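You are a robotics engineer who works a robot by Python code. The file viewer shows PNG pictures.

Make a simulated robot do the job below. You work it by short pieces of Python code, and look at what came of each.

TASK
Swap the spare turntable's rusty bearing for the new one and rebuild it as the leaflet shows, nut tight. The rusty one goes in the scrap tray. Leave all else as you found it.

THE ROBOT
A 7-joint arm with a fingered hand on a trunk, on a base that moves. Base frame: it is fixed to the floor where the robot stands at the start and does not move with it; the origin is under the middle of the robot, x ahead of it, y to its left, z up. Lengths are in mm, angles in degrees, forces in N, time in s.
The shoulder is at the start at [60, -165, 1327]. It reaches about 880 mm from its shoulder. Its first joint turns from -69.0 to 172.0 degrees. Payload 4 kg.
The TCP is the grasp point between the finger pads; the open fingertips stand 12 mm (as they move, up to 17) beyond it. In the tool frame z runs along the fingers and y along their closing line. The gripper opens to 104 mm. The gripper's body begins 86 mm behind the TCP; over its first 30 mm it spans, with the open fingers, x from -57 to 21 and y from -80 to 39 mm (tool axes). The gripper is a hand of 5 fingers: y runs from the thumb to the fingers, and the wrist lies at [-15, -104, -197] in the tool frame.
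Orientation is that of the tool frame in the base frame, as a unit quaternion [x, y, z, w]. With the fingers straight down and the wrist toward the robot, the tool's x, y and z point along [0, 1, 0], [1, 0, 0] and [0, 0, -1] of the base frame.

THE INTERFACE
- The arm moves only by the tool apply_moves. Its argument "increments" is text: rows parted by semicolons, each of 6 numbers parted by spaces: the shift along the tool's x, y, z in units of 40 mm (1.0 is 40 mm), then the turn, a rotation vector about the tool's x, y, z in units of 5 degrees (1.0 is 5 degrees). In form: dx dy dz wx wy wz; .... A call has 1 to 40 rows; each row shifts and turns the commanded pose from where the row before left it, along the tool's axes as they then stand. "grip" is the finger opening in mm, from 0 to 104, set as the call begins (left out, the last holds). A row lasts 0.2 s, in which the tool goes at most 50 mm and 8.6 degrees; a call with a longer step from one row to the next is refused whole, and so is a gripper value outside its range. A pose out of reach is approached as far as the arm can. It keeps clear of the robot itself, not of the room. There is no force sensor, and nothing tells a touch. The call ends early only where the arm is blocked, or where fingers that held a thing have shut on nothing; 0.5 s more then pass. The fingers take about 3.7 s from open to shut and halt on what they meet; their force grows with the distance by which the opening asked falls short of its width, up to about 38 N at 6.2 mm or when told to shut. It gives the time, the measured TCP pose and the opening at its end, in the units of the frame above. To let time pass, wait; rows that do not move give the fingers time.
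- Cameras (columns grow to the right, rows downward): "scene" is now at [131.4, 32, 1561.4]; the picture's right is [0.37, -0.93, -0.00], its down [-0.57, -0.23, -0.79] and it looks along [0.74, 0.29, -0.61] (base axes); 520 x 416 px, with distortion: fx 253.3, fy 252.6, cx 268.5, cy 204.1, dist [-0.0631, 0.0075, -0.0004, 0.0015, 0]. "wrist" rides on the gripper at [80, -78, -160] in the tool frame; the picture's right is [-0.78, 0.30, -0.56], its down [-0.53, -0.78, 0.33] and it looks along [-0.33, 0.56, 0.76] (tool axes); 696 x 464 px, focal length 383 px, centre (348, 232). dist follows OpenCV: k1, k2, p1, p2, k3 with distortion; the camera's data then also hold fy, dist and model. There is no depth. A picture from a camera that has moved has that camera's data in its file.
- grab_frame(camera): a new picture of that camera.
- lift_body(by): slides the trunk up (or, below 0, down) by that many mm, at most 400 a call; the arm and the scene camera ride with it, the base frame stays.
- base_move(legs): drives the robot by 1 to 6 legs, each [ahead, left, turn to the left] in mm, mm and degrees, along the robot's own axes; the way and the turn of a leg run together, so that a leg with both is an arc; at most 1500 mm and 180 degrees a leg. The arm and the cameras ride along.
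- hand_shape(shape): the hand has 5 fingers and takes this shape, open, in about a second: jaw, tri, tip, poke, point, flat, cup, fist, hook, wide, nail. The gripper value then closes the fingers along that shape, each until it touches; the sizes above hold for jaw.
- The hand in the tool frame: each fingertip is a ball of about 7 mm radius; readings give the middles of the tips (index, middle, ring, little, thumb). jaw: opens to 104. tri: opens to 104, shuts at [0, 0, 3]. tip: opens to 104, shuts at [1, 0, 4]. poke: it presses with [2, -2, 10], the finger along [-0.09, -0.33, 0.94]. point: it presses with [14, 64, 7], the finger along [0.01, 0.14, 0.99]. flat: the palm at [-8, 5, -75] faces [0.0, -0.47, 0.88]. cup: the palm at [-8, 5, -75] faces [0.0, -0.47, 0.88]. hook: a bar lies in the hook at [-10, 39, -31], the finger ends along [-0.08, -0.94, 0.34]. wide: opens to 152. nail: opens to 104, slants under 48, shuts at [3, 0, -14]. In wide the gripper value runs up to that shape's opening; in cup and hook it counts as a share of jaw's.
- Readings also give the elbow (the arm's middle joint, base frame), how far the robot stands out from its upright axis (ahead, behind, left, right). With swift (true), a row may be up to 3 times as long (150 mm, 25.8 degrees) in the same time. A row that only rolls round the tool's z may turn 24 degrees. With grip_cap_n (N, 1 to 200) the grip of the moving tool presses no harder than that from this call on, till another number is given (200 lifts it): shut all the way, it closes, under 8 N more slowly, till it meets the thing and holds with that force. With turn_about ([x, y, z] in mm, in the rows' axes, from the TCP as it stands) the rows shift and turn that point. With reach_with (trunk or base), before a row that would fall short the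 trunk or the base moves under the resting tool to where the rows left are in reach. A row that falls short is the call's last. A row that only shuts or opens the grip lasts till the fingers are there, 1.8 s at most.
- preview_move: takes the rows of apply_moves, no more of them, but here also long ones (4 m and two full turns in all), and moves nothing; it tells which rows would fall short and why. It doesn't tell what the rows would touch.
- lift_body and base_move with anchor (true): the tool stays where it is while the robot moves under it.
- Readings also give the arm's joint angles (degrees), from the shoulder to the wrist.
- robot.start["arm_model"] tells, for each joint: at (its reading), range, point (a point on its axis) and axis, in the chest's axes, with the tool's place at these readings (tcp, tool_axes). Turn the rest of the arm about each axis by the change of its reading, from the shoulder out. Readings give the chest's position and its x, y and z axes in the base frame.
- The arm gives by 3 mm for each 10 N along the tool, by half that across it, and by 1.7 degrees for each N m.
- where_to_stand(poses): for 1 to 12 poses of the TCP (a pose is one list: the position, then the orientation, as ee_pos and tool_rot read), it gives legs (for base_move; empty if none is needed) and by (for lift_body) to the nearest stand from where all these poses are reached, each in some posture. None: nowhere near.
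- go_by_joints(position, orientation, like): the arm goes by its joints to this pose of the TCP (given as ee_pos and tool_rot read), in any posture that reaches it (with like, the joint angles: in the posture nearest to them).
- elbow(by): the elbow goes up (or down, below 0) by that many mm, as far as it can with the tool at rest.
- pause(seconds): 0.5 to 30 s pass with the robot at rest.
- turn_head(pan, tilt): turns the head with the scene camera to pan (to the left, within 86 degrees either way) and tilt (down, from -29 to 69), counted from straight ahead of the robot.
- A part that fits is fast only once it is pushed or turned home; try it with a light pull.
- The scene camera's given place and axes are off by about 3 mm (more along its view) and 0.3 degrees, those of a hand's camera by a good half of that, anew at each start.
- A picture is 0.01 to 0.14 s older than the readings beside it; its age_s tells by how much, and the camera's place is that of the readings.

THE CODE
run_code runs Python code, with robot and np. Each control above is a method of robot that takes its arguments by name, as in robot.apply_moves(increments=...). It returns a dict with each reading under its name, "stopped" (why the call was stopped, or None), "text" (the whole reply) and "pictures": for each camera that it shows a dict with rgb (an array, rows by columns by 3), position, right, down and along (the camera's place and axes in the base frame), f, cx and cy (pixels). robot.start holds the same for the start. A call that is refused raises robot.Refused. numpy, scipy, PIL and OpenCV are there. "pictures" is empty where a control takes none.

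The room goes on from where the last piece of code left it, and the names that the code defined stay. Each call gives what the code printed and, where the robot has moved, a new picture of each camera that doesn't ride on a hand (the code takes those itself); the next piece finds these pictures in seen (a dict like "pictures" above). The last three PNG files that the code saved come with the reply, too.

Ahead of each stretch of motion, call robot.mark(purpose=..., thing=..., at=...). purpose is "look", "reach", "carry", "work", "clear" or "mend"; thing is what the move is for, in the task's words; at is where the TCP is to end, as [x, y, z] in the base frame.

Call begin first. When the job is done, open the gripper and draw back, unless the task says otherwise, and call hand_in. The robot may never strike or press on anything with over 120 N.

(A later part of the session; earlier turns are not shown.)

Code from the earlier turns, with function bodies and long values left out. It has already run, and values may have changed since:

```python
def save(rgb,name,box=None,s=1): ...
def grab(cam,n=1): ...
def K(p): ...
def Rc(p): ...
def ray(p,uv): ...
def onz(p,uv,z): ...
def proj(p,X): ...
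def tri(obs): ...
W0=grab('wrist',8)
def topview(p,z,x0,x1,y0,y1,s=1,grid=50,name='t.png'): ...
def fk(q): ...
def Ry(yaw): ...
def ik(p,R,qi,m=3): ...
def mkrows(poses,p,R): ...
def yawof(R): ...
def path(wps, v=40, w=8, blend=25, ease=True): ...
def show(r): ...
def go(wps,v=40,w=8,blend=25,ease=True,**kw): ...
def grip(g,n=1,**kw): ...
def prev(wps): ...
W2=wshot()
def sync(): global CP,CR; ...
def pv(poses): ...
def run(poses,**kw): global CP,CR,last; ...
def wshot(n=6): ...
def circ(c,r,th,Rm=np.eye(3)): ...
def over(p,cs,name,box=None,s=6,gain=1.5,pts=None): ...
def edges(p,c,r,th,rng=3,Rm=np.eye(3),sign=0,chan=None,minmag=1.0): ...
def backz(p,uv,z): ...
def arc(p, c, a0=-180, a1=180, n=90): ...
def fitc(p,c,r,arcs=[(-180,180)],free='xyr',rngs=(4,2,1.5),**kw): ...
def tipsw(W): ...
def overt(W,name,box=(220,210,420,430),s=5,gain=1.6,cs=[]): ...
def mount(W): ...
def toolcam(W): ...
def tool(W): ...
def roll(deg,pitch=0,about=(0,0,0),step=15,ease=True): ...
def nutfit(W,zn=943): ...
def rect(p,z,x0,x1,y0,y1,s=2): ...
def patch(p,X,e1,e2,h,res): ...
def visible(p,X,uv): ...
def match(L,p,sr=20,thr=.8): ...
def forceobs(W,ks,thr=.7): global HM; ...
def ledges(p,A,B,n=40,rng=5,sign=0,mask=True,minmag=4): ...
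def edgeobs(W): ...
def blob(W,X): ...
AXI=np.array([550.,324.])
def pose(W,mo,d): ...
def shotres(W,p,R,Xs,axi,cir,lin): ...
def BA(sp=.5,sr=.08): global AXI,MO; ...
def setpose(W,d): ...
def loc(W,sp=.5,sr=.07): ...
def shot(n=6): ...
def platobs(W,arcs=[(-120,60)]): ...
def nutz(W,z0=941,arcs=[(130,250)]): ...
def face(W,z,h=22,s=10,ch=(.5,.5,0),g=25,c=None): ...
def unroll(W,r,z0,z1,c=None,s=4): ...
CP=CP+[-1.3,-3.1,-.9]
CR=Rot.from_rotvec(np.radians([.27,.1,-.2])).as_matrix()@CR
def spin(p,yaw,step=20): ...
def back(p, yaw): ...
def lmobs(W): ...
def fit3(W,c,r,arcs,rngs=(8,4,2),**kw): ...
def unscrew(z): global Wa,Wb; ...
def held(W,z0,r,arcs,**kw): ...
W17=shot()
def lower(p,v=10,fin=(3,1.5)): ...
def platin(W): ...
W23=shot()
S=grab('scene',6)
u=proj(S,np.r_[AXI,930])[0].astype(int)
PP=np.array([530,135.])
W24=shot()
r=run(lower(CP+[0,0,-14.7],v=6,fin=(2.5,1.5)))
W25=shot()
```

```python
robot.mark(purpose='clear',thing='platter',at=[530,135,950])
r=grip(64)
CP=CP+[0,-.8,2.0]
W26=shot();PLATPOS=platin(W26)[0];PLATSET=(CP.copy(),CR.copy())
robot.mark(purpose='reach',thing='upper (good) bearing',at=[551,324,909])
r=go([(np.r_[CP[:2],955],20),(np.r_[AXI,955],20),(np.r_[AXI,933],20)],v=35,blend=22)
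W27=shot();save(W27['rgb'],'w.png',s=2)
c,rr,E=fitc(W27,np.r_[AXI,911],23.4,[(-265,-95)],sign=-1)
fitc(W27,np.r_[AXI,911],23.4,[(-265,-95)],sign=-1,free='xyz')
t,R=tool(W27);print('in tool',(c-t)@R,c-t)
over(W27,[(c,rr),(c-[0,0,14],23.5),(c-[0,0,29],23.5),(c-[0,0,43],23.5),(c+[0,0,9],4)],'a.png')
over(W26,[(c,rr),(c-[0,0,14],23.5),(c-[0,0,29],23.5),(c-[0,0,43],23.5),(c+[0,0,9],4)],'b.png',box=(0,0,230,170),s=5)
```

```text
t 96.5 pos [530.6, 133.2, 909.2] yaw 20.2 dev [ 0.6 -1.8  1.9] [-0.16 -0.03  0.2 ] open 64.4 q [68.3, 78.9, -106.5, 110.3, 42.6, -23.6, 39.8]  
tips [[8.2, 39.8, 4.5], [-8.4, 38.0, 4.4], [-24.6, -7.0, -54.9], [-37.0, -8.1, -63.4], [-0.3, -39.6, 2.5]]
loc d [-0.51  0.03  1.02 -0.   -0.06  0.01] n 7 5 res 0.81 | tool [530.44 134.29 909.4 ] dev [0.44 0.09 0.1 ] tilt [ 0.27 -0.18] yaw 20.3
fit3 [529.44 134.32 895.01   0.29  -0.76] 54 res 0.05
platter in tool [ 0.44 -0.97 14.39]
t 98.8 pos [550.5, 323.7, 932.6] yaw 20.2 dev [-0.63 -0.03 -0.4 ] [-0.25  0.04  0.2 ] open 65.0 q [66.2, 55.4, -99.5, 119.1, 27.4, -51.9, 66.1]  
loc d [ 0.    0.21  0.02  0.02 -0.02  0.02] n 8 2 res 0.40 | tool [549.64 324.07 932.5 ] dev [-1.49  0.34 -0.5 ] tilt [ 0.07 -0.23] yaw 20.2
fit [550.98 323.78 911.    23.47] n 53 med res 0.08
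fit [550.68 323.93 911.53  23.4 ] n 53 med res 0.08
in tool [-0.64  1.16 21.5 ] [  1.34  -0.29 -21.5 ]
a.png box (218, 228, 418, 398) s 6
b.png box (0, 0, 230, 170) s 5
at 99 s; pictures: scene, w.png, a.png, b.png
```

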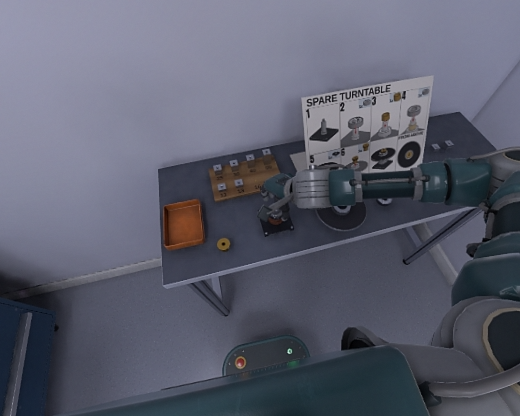

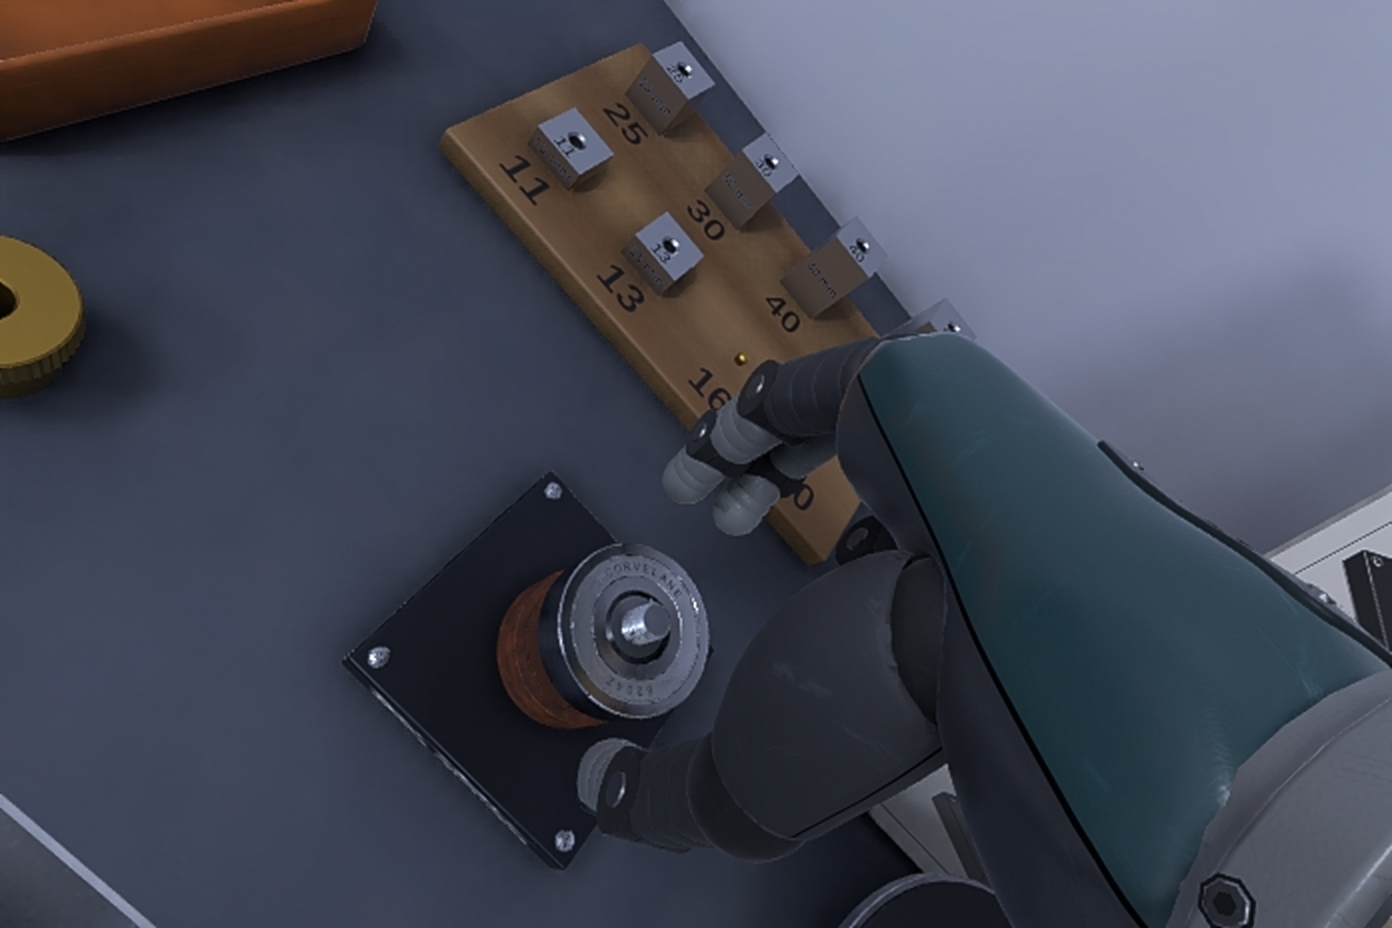

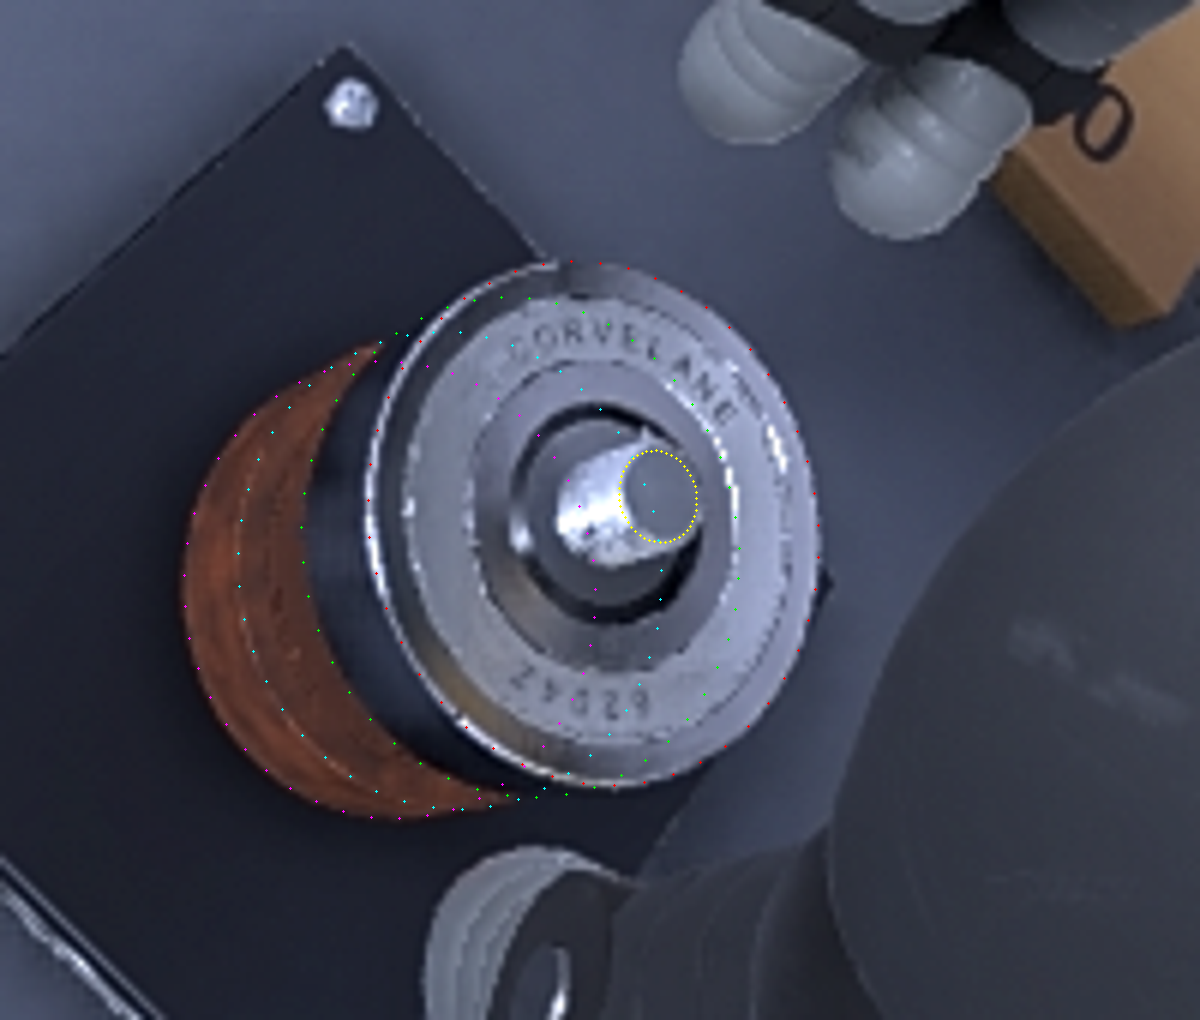

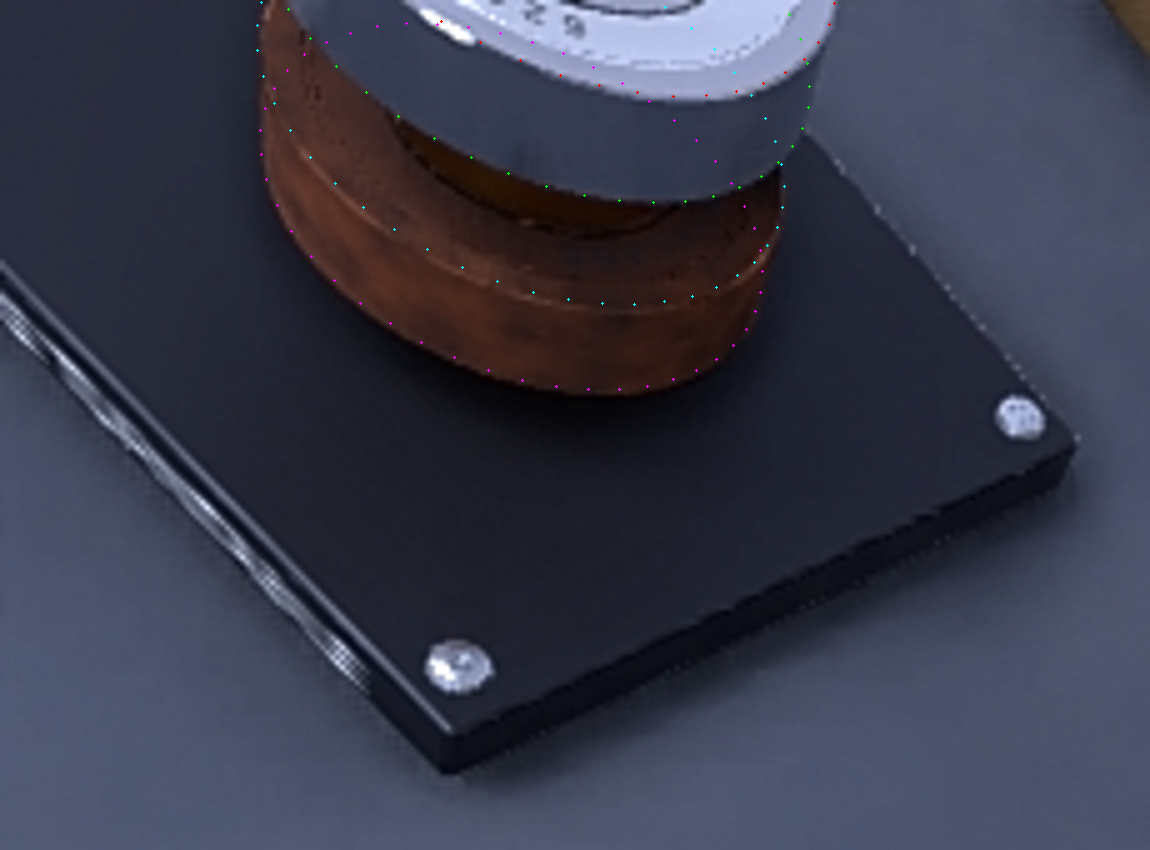

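```python
def brg(W,z=None,arcs=[(-125,-92),(-235,-165)],free='xy',r=23.45,c0=None,**kw):
    t,R=tool(W);c0=t+R@[0,0,0] if c0 is None else np.array(c0,float)
    if z is not None: c0[2]=z
    c,rr,E=fitc(W,c0,r,arcs,free=free,**kw);print('  in tool',(c-t)@R);return c,rr,E
r=run(lower(CP+[1.2,-.3,-21.8],fin=(3,)))
r=grip(34,grip_cap_n=16)
W28=shot();UPCP=(CP.copy(),CR.copy())
robot.mark(purpose='carry',thing='upper (good) bearing',at=[575,455,864])
r=run([(CP+[0,0,d],CR) for d in (2,6,12,20,30,38)]);print(r['fingertips'])
W29=shot()
overt(W28,'a.png',box=(240,200,440,400),cs=[(np.r_[AXI,911],23.45),(np.r_[AXI,911],10.2)]);overt(W29,'b.png',box=(220,200,420,400))
```

```text
t 99.7 pos [552.1, 323.6, 912.2] yaw 20.2 dev [-0.23  0.17  1.  ] [-0.16 -0.03  0.2 ] open 65.0 q [63.5, 54.4, -99.6, 116.5, 24.6, -50.0, 66.9]  
t 101.0 pos [551.1, 323.3, 910.7] yaw 20.2 dev [-1.23 -0.13 -0.5 ] [-0.25  0.04  0.2 ] open 40.2 q [63.4, 54.3, -99.6, 116.3, 24.5, -50.0, 66.9]  
tips [[9.1, 27.1, 3.0], [-9.5, 27.2, 3.2], [-24.5, -7.0, -60.4], [-35.9, -8.0, -66.8], [-0.3, -28.6, 2.6]]
loc d [-0.05  0.62 -0.26  0.06  0.04  0.03] n 7 1 res 0.36 | tool [550.92 323.44 910.4 ] dev [-1.41  0.01 -0.8 ] tilt [ 0.07 -0.21] yaw 20.2
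t 102.6 pos [553.3, 322.0, 947.0] yaw 20.2 dev [ 0.97 -1.43 -2.2 ] [-0.16 -0.03  0.2 ] open 39.2 q [68.1, 56.3, -99.3, 120.5, 29.6, -52.7, 65.1]  
[[9.1, 27.1, 3.0], [-9.5, 27.2, 3.2], [-24.6, -3.9, -64.8], [-36.7, -5.7, -69.9], [-0.3, -28.6, 2.6]]
loc d [-0.18  0.29  0.82  0.05 -0.06  0.  ] n 8 2 res 0.23 | tool [551.06 322.69 947.72] dev [-1.27 -0.74 -1.48] tilt [ 0.1  -0.19] yaw 20.2
at 103 s; pictures: scene, a.png, b.png
```

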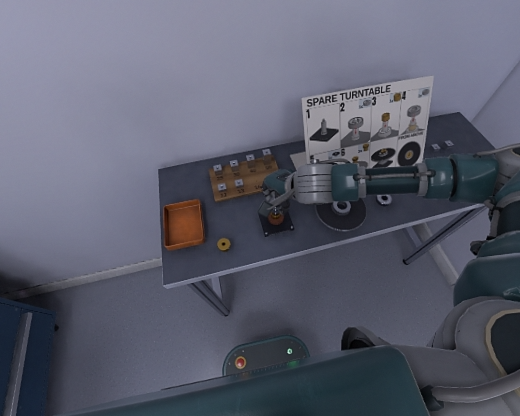

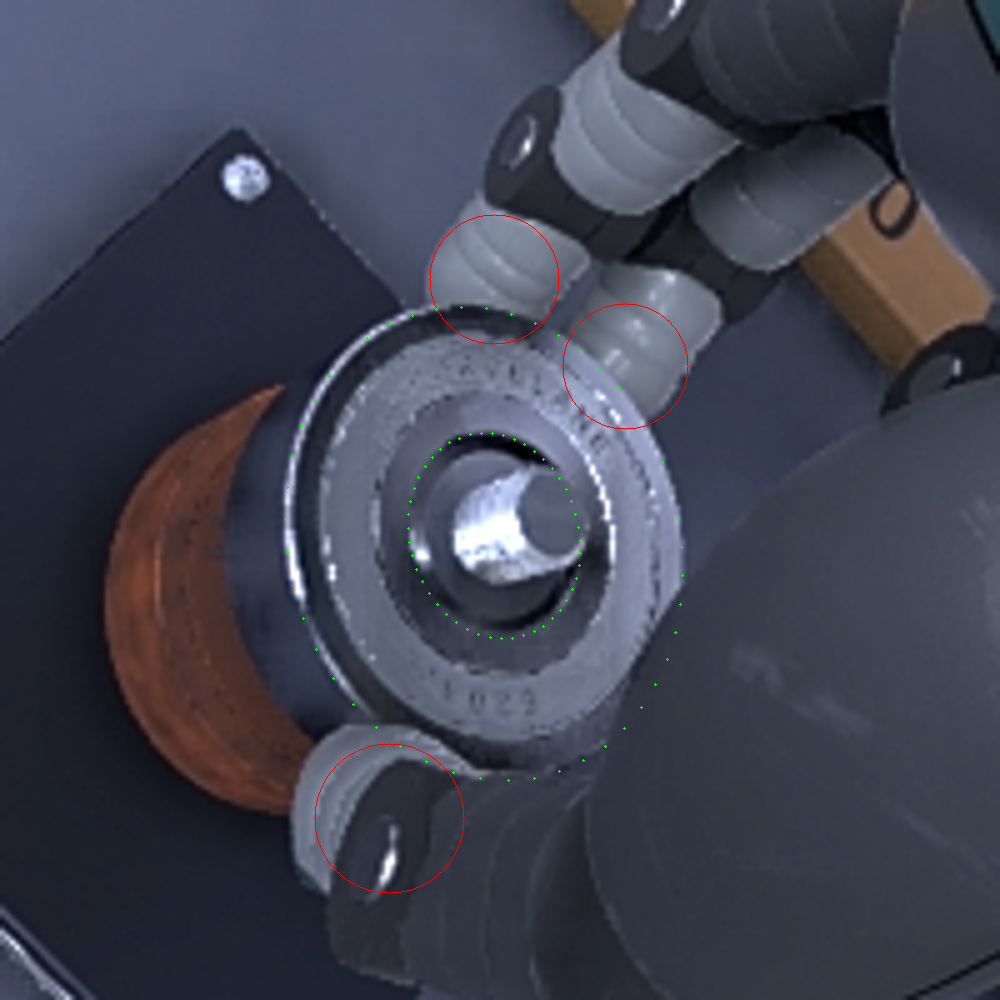

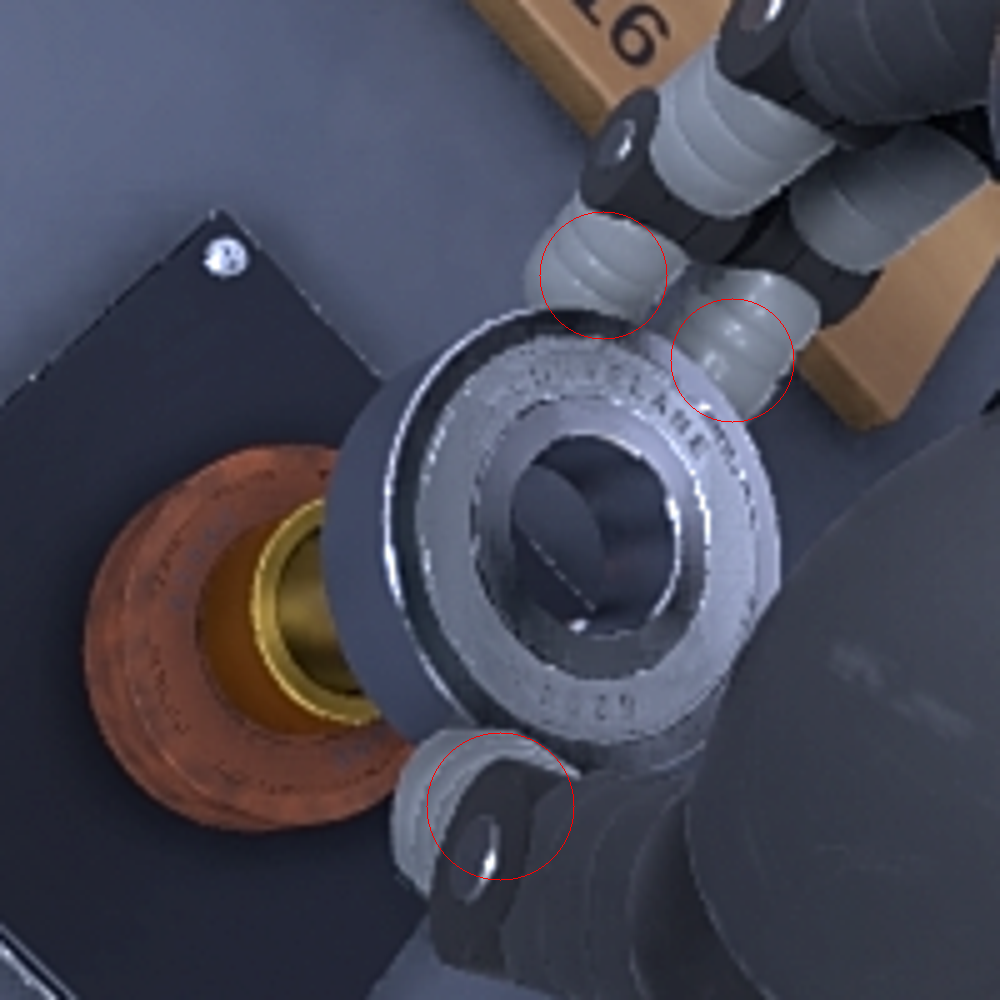

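```python
PB=np.array([575,455.])
ps=path([(np.r_[PB,945],20),(np.r_[PB,872],20)],v=26,blend=22)+[(np.r_[PB,z],Ry(20)) for z in (867,864,862.3)]
r=run(ps)
W30=shot()
for W in (W28,W29,W30): c,rr,E=brg(W)
overt(W30,'a.png',box=(240,200,440,400),cs=[(c,rr)],s=4)
```

```text
t 105.3 pos [574.0, 453.3, 861.1] yaw 20.2 dev [-1.  -1.7 -1.2] [-0.32 -0.06  0.2 ] open 39.2 q [59.6, 30.4, -100.1, 101.0, 19.9, -56.7, 75.0]  
loc d [0. 0. 0. 0. 0. 0.] n 0 0 res 0.00 | tool [573.47 454.62 860.72] dev [-1.53 -0.38 -1.58] tilt [ 0.13 -0.17] yaw 20.3
fit [551.84 323.72 910.4   23.45] n 32 med res 0.15
  in tool [-0.06  0.96  0.  ]
fit [551.59 322.92 947.72  23.45] n 31 med res 0.13
  in tool [0.03 0.58 0.  ]
fit [574.32 454.54 860.72  23.45] n 32 med res 0.08
  in tool [-0.37  0.77  0.  ]
at 105 s; pictures: scene, a.png
```

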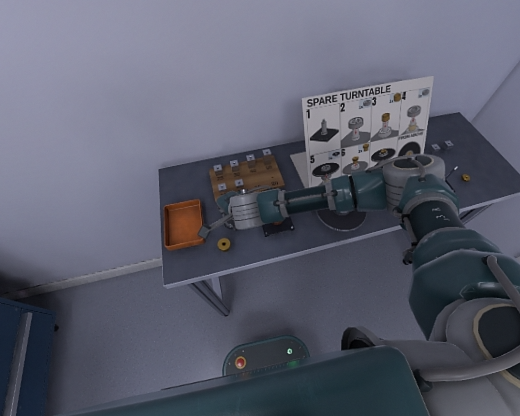

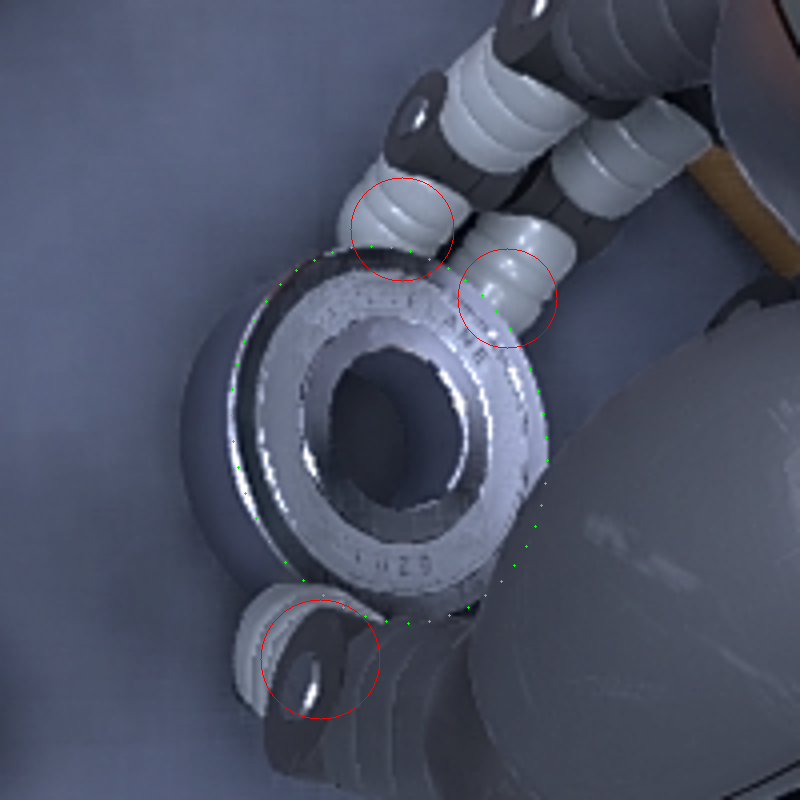

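```python
robot.mark(purpose='clear',thing='upper (good) bearing',at=[575,455,940])
r=grip(58)
W31=shot();BPOS=brg(W31,z=861.7,arcs=[(-235,-92)])[0];BSET=(CP.copy(),CR.copy())
robot.mark(purpose='reach',thing='spacer',at=[551,324,897])
r=run([(CP+[0,0,d],CR) for d in (6,20)])
r=go([(np.r_[CP[:2],948],20),(np.r_[AXI+[1.2,0],948],20),(np.r_[AXI+[1.2,0],920],20)],v=35,blend=20,grip=42)
W32=shot()
c,rr,E=fitc(W32,np.r_[AXI,897],13,[(-80,80)],chan=(0,1,0),sign=-1)
t,R=tool(W32);print('in tool',(c-t)@R,c-t)
over(W32,[(c,rr),(np.r_[AXI,882],13),(np.r_[AXI,882],23.5),(np.r_[AXI,909],9.7),(np.r_[AXI,920],4)],'a.png');overt(W31,'b.png',s=3,cs=[(BPOS,23.45)])
```

```text
t 106.8 pos [575.1, 453.0, 862.4] yaw 20.2 dev [ 0.1 -2.   0.1] [-0.13 -0.19  0.2 ] open 61.4 q [59.5, 30.5, -100.1, 101.0, 19.8, -56.6, 75.0]  
tips [[9.2, 40.2, 4.7], [-8.8, 36.3, 3.3], [-25.0, -8.4, -56.0], [-35.8, -7.9, -62.0], [-0.9, -39.4, 2.9]]
loc d [0. 0. 0. 0. 0. 0.] n 0 0 res 0.00 | tool [575.18 453.1  860.49] dev [ 0.18 -1.9  -1.81] tilt [ 0.22 -0.16] yaw 20.2
fit [575.23 453.6  861.7   23.45] n 44 med res 0.08
  in tool [ 0.44  0.22 -1.21]
t 107.7 pos [575.3, 452.6, 880.6] yaw 20.2 dev [ 0.3 -2.4 -1.7] [-0.16 -0.03  0.2 ] open 50.0 q [61.1, 31.4, -99.2, 103.6, 21.8, -58.5, 74.0]  
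t 109.9 pos [550.5, 322.2, 918.4] yaw 20.2 dev [-1.83 -1.53 -1.6 ] [-0.25  0.04  0.2 ] open 42.8 q [64.4, 54.9, -99.7, 117.4, 25.4, -50.4, 66.6]  
loc d [ 0.03  0.14 -0.61  0.03  0.05 -0.  ] n 8 1 res 0.45 | tool [550.58 323.06 919.07] dev [-1.75 -0.67 -0.93] tilt [ 0.06 -0.24] yaw 20.2
fit [551.11 324.   897.    13.71] n 53 med res 0.05
in tool [ 0.79  0.83 22.06] [  0.53   0.94 -22.07]
a.png box (215, 227, 415, 397) s 6
at 110 s; pictures: scene, a.png, b.png
```

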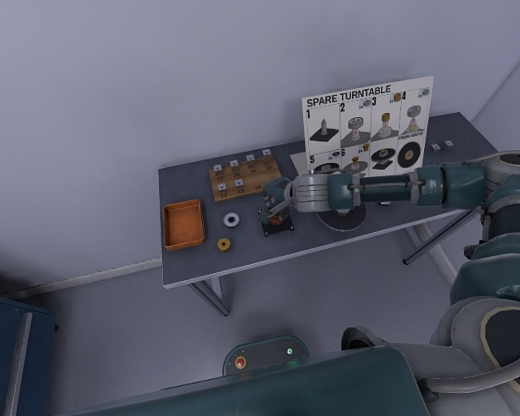

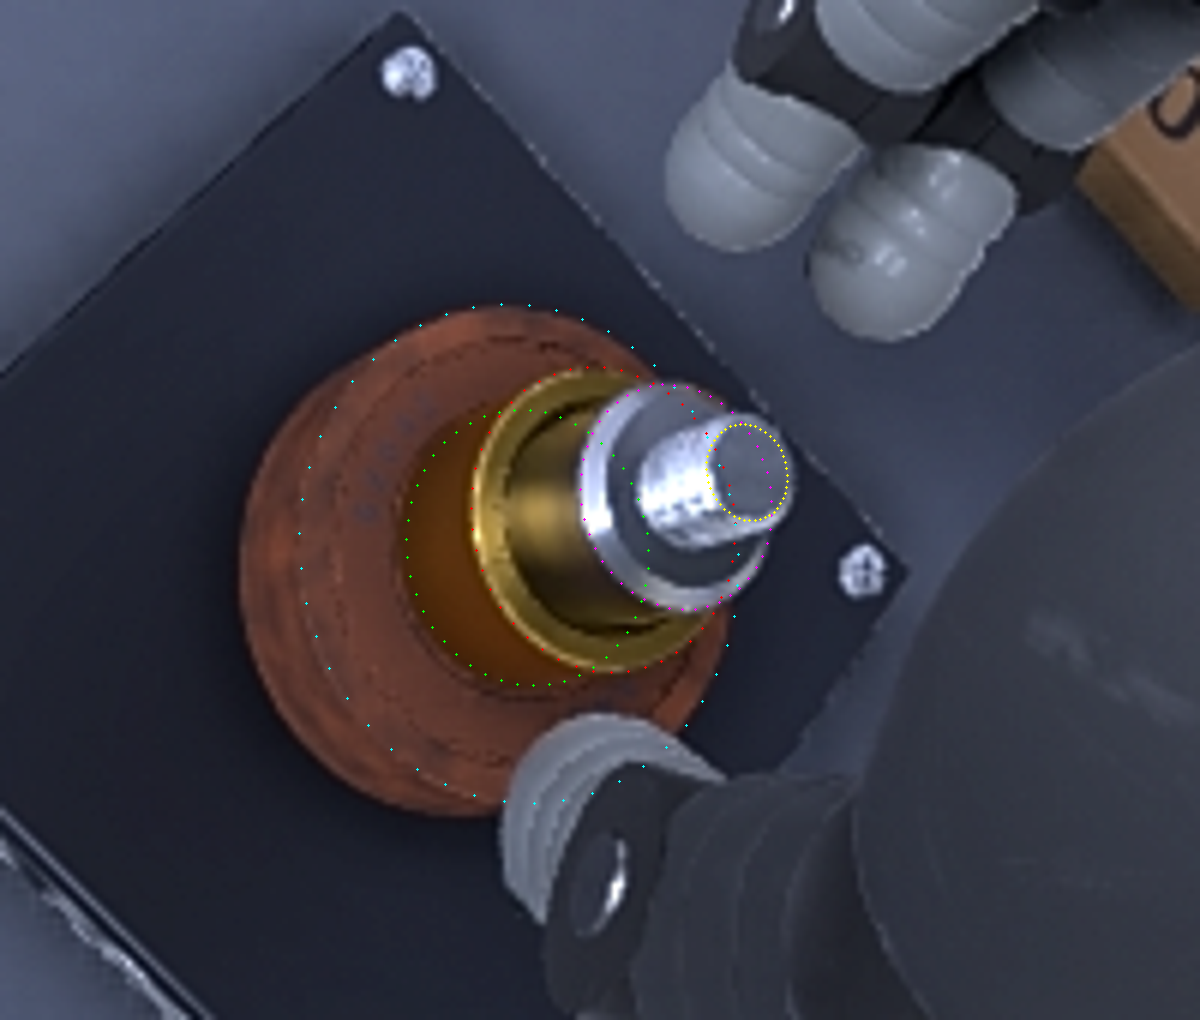

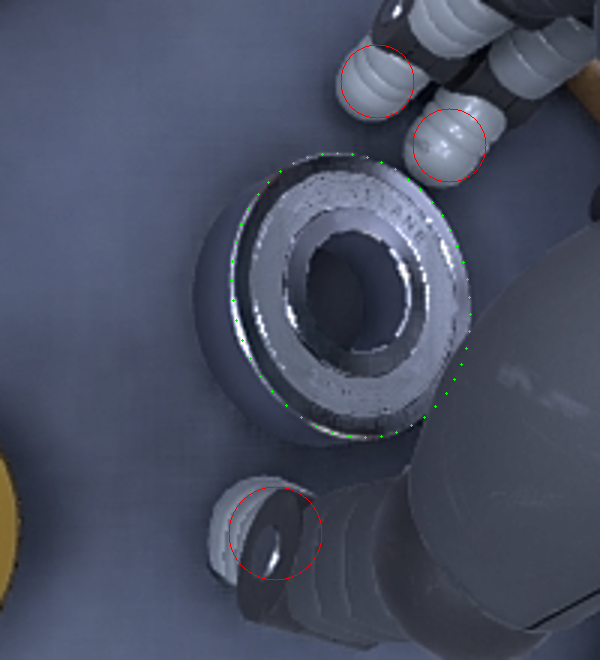

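```python
r=run(lower(CP+[.2,.8,-22.3],fin=(3,)))
r=grip(14,grip_cap_n=10)
W33=shot();SPCP=(CP.copy(),CR.copy())
robot.mark(purpose='carry',thing='spacer',at=[490,410,863])
r=run([(CP+[0,0,d],CR) for d in (2,7,15,25,35,45,52)]);print(r['fingertips'])
W34=shot()
overt(W33,'a.png',box=(240,200,440,400),cs=[(np.r_[AXI,897],13.5)],s=4);overt(W34,'b.png',box=(220,200,420,400))
```

```text
t 110.7 pos [550.9, 324.9, 896.6] yaw 20.2 dev [-1.63  0.37 -1.1 ] [-0.25  0.04  0.2 ] open 42.8 q [61.4, 53.5, -99.7, 114.6, 22.3, -48.8, 67.8]  
t 112.0 pos [551.0, 324.5, 896.6] yaw 20.2 dev [-1.53 -0.03 -1.1 ] [-0.25  0.04  0.2 ] open 23.5 q [61.4, 53.5, -99.7, 114.6, 22.2, -48.8, 67.9]  
tips [[7.7, 18.4, 2.9], [-8.4, 17.8, 3.4], [-25.4, -6.7, -61.2], [-36.0, -6.7, -67.1], [-0.4, -18.8, 2.2]]
loc d [-0.32 -0.03  0.55  0.04  0.01 -0.04] n 7 1 res 0.47 | tool [550.01 323.69 895.62] dev [-2.52 -0.84 -2.08] tilt [ 0.17 -0.26] yaw 20.2
t 113.8 pos [551.3, 324.1, 947.4] yaw 20.2 dev [-1.23 -0.43 -2.3 ] [-0.25  0.04  0.2 ] open 22.9 q [67.8, 56.0, -98.9, 120.4, 29.7, -52.9, 65.0]  
[[8.1, 16.6, 3.1], [-7.5, 16.9, 2.7], [-24.7, -4.7, -65.1], [-37.1, -4.8, -69.3], [-0.3, -18.6, 2.9]]
loc d [ 0.67 -0.22 -0.43 -0.01 -0.03 -0.03] n 8 3 res 0.30 | tool [551.46 324.5  948.11] dev [-1.06 -0.03 -1.59] tilt [ 0.05 -0.23] yaw 20.2
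at 114 s; pictures: scene, a.png, b.png
```

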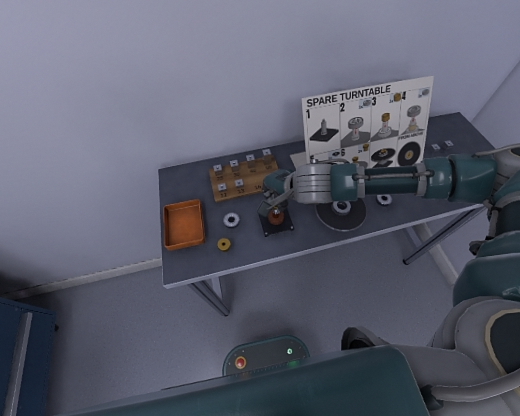

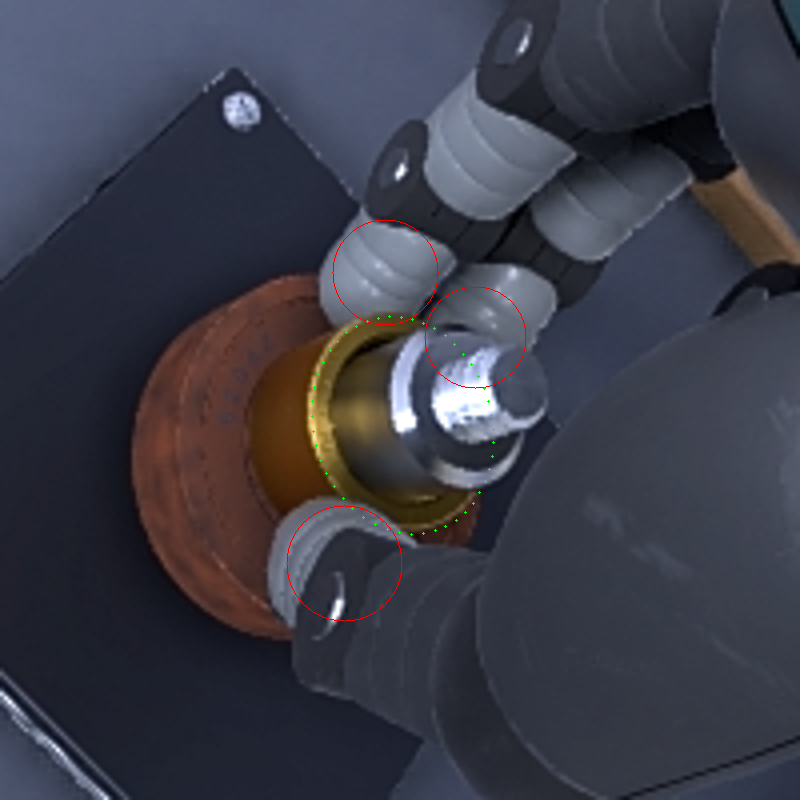

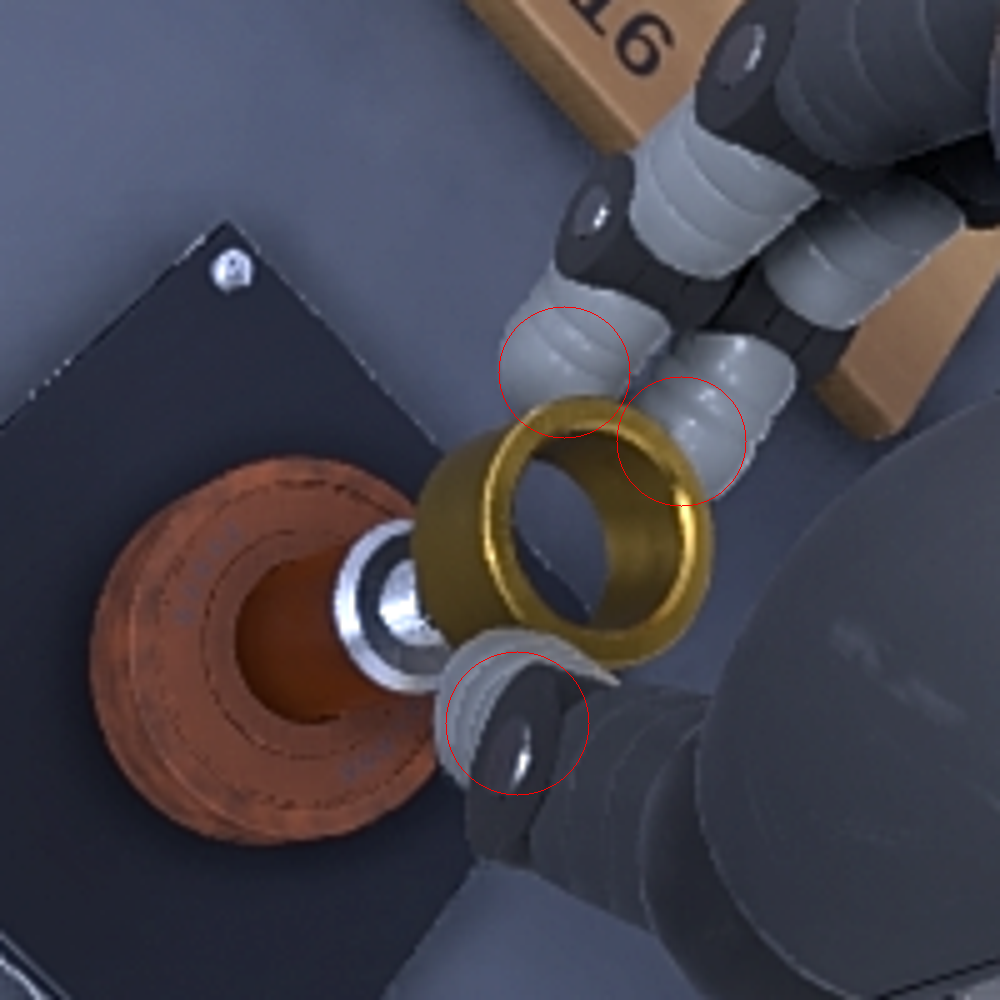

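```python
PS=np.array([488,412.])
ps=path([(np.r_[PS,945],20),(np.r_[PS,873],20)],v=26,blend=22)+[(np.r_[PS,z],Ry(20)) for z in (867.5,864.5,862.8)]
r=run(ps)
W35=shot()
def spc(W,z=None,c0=None,arcs=[(-235,-95)]):
    c,rr,E=brg(W,z,arcs,r=13.5,c0=c0,chan=(1,0,-1),sign=-1)
    cb,rb,E=brg(W,None,[(-80,10)],r=13.5,c0=c-[0,0,14.5],chan=(1,0,-1),sign=-1);return c,cb
for W in (W34,W35): c,cb=spc(W)
overt(W35,'a.png',box=(240,200,440,400),cs=[(c,13.5),(cb,13.5)],s=4)
```

```text
t 116.3 pos [486.8, 409.2, 862.1] yaw 20.2 dev [-1.2 -2.8 -0.7] [-0.13 -0.19  0.2 ] open 23.2 q [54.5, 41.0, -103.3, 117.2, 8.9, -62.1, 81.1]  
loc d [ 0.44  0.38 -0.1   0.06  0.02  0.02] n 4 5 res 0.32 | tool [486.96 409.77 861.91] dev [-1.04 -2.23 -0.89] tilt [ 0.23 -0.18] yaw 20.2
fit [553.05 324.46 948.11  13.5 ] n 46 med res 0.00
  in tool [-0.58  1.48  0.  ]
fit [552.59 324.64 933.61  13.5 ] n 29 med res 0.11
  in tool [-0.19  1.11 14.5 ]
fit [489.78 408.96 861.91  13.5 ] n 46 med res 0.07
  in tool [-1.74  2.37  0.01]
fit [489.05 409.27 847.41  13.5 ] n 30 med res 0.05
  in tool [-1.13  1.75 14.51]
at 116 s; pictures: scene, a.png
```

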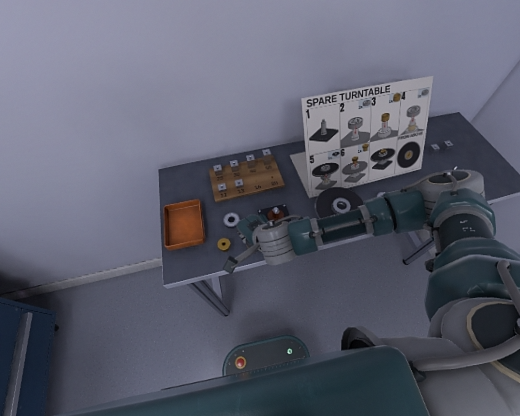

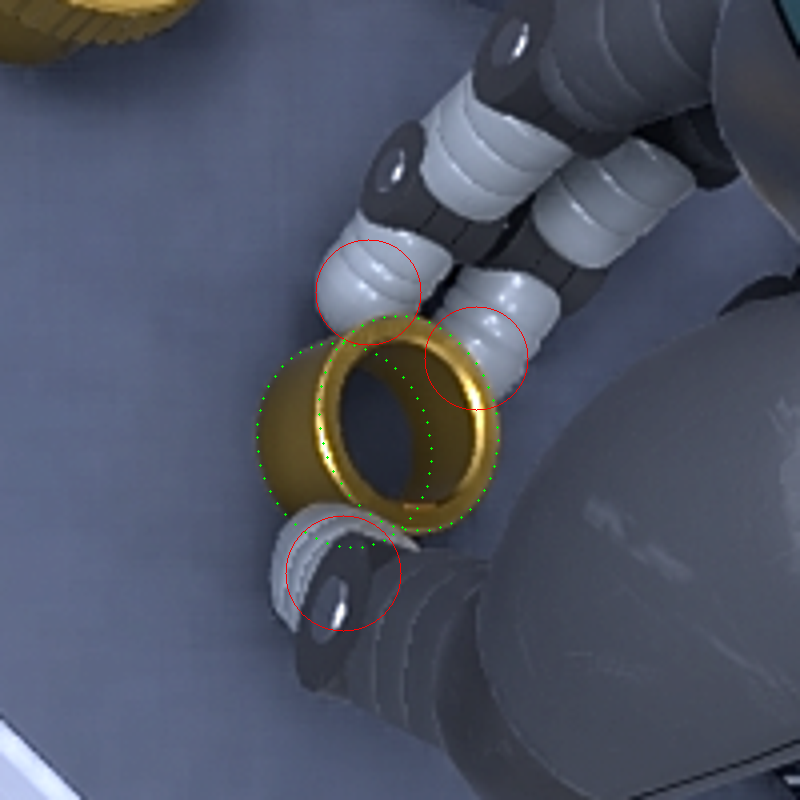

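```python
robot.mark(purpose='clear',thing='spacer',at=[488,412,940])
r=grip(40)
W36=shot();SPOS=spc(W36,z=864.3,arcs=[(-265,-95)])[0];SSET=(CP.copy(),CR.copy())
robot.mark(purpose='reach',thing='rusty bearing',at=[551,324,882])
A2=AXI+[1.3,.5]
r=go([(np.r_[CP[:2],950],20),(np.r_[A2,950],20),(np.r_[A2,903],20)],v=28,blend=18,grip=62)
W37=shot()
c,rr,E=fitc(W37,np.r_[AXI,868.3],23.5,[(-85,50)],chan=(1,0,-1),sign=-1,free='xy')
t,R=tool(W37);print('in tool',(c-t)@R,c-t)
over(W37,[(c,rr),(np.r_[AXI,882],23.5),(np.r_[AXI,909],9.7),(np.r_[AXI,920],4)],'a.png',box=(230,210,430,400),s=5)
print('tray',[tri([(W17,np.array(a)/2-.5),(W2,np.array(b)/2-.5)]) for a,b in [((565,166),(440,65)),((818,203),(624,170)),((637,447),(587,368))]])
```

```text
t 117.8 pos [489.3, 410.7, 861.2] yaw 20.2 dev [ 1.3 -1.3 -1.6] [-0.09  0.07  0.2 ] open 44.9 q [54.6, 40.9, -103.3, 117.1, 9.0, -62.1, 81.1]  
tips [[8.9, 27.9, 3.4], [-9.3, 29.8, 4.8], [-25.1, -7.3, -58.2], [-36.1, -8.0, -63.9], [0.0, -31.5, 3.4]]
loc d [-0.48  0.3   0.03  0.03  0.03  0.03] n 4 8 res 0.23 | tool [487.96 410.9  861.98] dev [-0.04 -1.1  -0.82] tilt [ 0.06 -0.1 ] yaw 20.2
fit [489.87 411.07 864.3   13.5 ] n 53 med res 0.05
  in tool [-0.5   1.84 -2.31]
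fit [489.42 411.03 849.8   13.5 ] n 30 med res 0.05
  in tool [-0.35  1.41 12.19]
t 120.2 pos [554.6, 322.8, 901.8] yaw 20.2 dev [ 2.17 -1.43 -1.2 ] [-0.25  0.04  0.2 ] open 63.2 q [63.1, 53.6, -100.4, 114.7, 23.6, -48.7, 67.5]  
loc d [-0.36  0.94 -0.62  0.09  0.1   0.04] n 7 1 res 0.49 | tool [553.83 322.84 901.54] dev [ 1.41 -1.39 -1.46] tilt [ 0.05 -0.24] yaw 20.3
fit [550.74 323.62 868.3   23.5 ] n 45 med res 0.06
in tool [ 1.95 -2.61 33.23] [ -3.1    0.78 -33.24]
a.png box (230, 210, 430, 400) s 5
tray [(array([528.68, 633.77, 936.54]), [41.0, 41.0]), (array([545.04, 575.86, 966.83]), [6.8, 6.8]), (array([521.65, 539.15, 879.93]), [0.5, 0.5])]
at 120 s; pictures: scene, a.png
```

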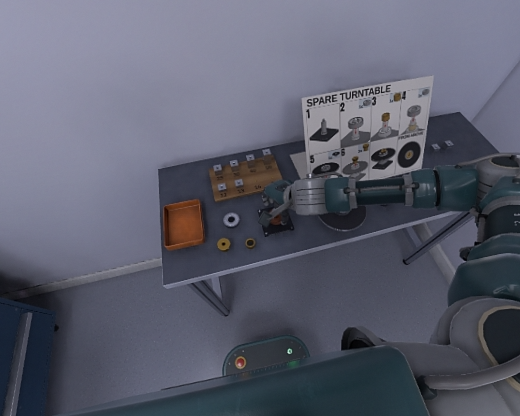

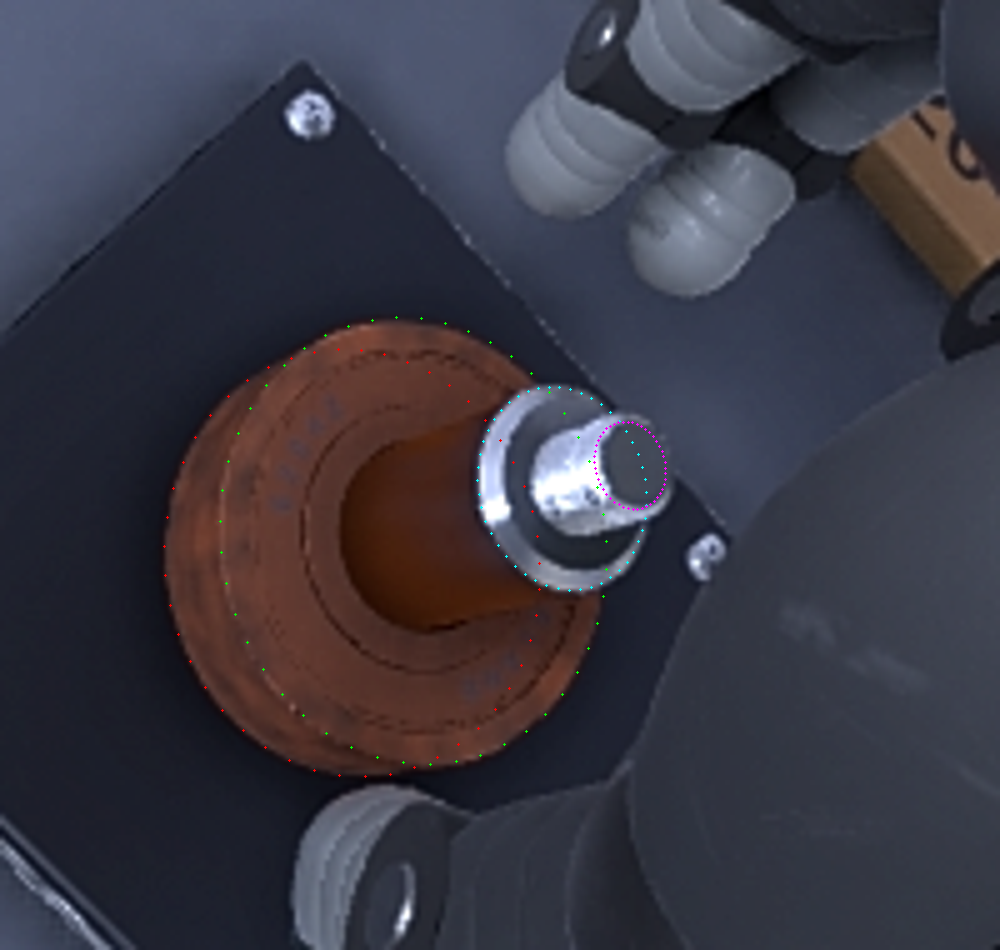

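```python
r=run([(CP+[-3,.8,-9],CR),(CP+[-3,.8,-16.5],CR),(CP+[-3,.8,-19.3],CR)])
W38=shot()
r=grip(34,grip_cap_n=16)
W39=shot();LOCP=(CP.copy(),CR.copy())
robot.mark(purpose='carry',thing='rusty bearing',at=[592,595,866])
r=run([(CP+[0,0,d],CR) for d in (2,7,15)]);print(r['fingertips'])
W40=shot()
def rusty(W):
    t,R=tool(W);return brg(W,None,[(-85,10)],r=23.5,c0=t-[0,0,14],chan=(1,0,-1),sign=-1)
for W in (W38,W39,W40): c,rr,E=rusty(W)
overt(W40,'a.png',box=(240,200,440,400),cs=[(c,rr)],s=4)
print('tray rim',[onz(W2,np.array(b)/2-.5,880) for b in [(440,65),(624,170),(587,368),(360,268)]])
```

```text
t 121.3 pos [548.8, 325.7, 882.6] yaw 20.2 dev [-0.63  0.67 -1.1 ] [-0.16 -0.03  0.2 ] open 63.2 q [60.2, 52.7, -100.2, 113.2, 20.3, -48.0, 69.1]  
loc d [-0.07  0.62  0.6   0.08 -0.03  0.03] n 7 1 res 0.34 | tool [548.49 325.2  882.82] dev [-0.94  0.17 -0.88] tilt [ 0.11 -0.2 ] yaw 20.2
t 122.6 pos [551.1, 324.6, 882.9] yaw 20.2 dev [ 1.67 -0.43 -0.8 ] [-0.32 -0.06  0.2 ] open 39.2 q [60.2, 52.7, -100.2, 113.1, 20.2, -47.9, 69.1]  
tips [[8.3, 27.4, 4.5], [-9.2, 28.3, 4.2], [-24.2, -6.9, -60.0], [-36.4, -6.7, -65.7], [0.2, -26.8, 3.1]]
loc d [ 0.36 -0.37  0.08  0.01 -0.01 -0.05] n 7 1 res 0.42 | tool [549.17 324.81 882.37] dev [-0.25 -0.22 -1.33] tilt [ 0.13 -0.23] yaw 20.2
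t 123.6 pos [550.1, 324.4, 897.9] yaw 20.2 dev [ 0.67 -0.63 -0.8 ] [-0.23 -0.12  0.2 ] open 38.8 q [61.5, 53.6, -99.6, 115.3, 21.9, -49.5, 68.2]  
[[8.3, 27.4, 4.5], [-9.2, 28.3, 4.2], [-24.5, -4.1, -66.0], [-37.4, -5.8, -70.8], [0.2, -26.8, 3.1]]
loc d [-0.71  0.02  0.32  0.03  0.04 -0.02] n 7 1 res 0.45 | tool [549.21 325.02 897.36] dev [-0.22 -0.01 -1.34] tilt [ 0.25 -0.27] yaw 20.2
fit [550.37 324.07 868.82  23.5 ] n 31 med res 0.05
  in tool [-1.65  1.37 14.01]
fit [550.49 324.06 868.37  23.5 ] n 31 med res 0.05
  in tool [-1.09  0.96 14.01]
fit [550.41 324.08 883.36  23.5 ] n 31 med res 0.05
  in tool [-1.21  0.76 14.01]
tray rim [array([651.86, 647.49, 880.  ]), array([655.15, 542.91, 880.  ]), array([522.26, 539.06, 880.  ]), array([520.88, 645.37, 880.  ])]
at 124 s; pictures: scene, a.png
```

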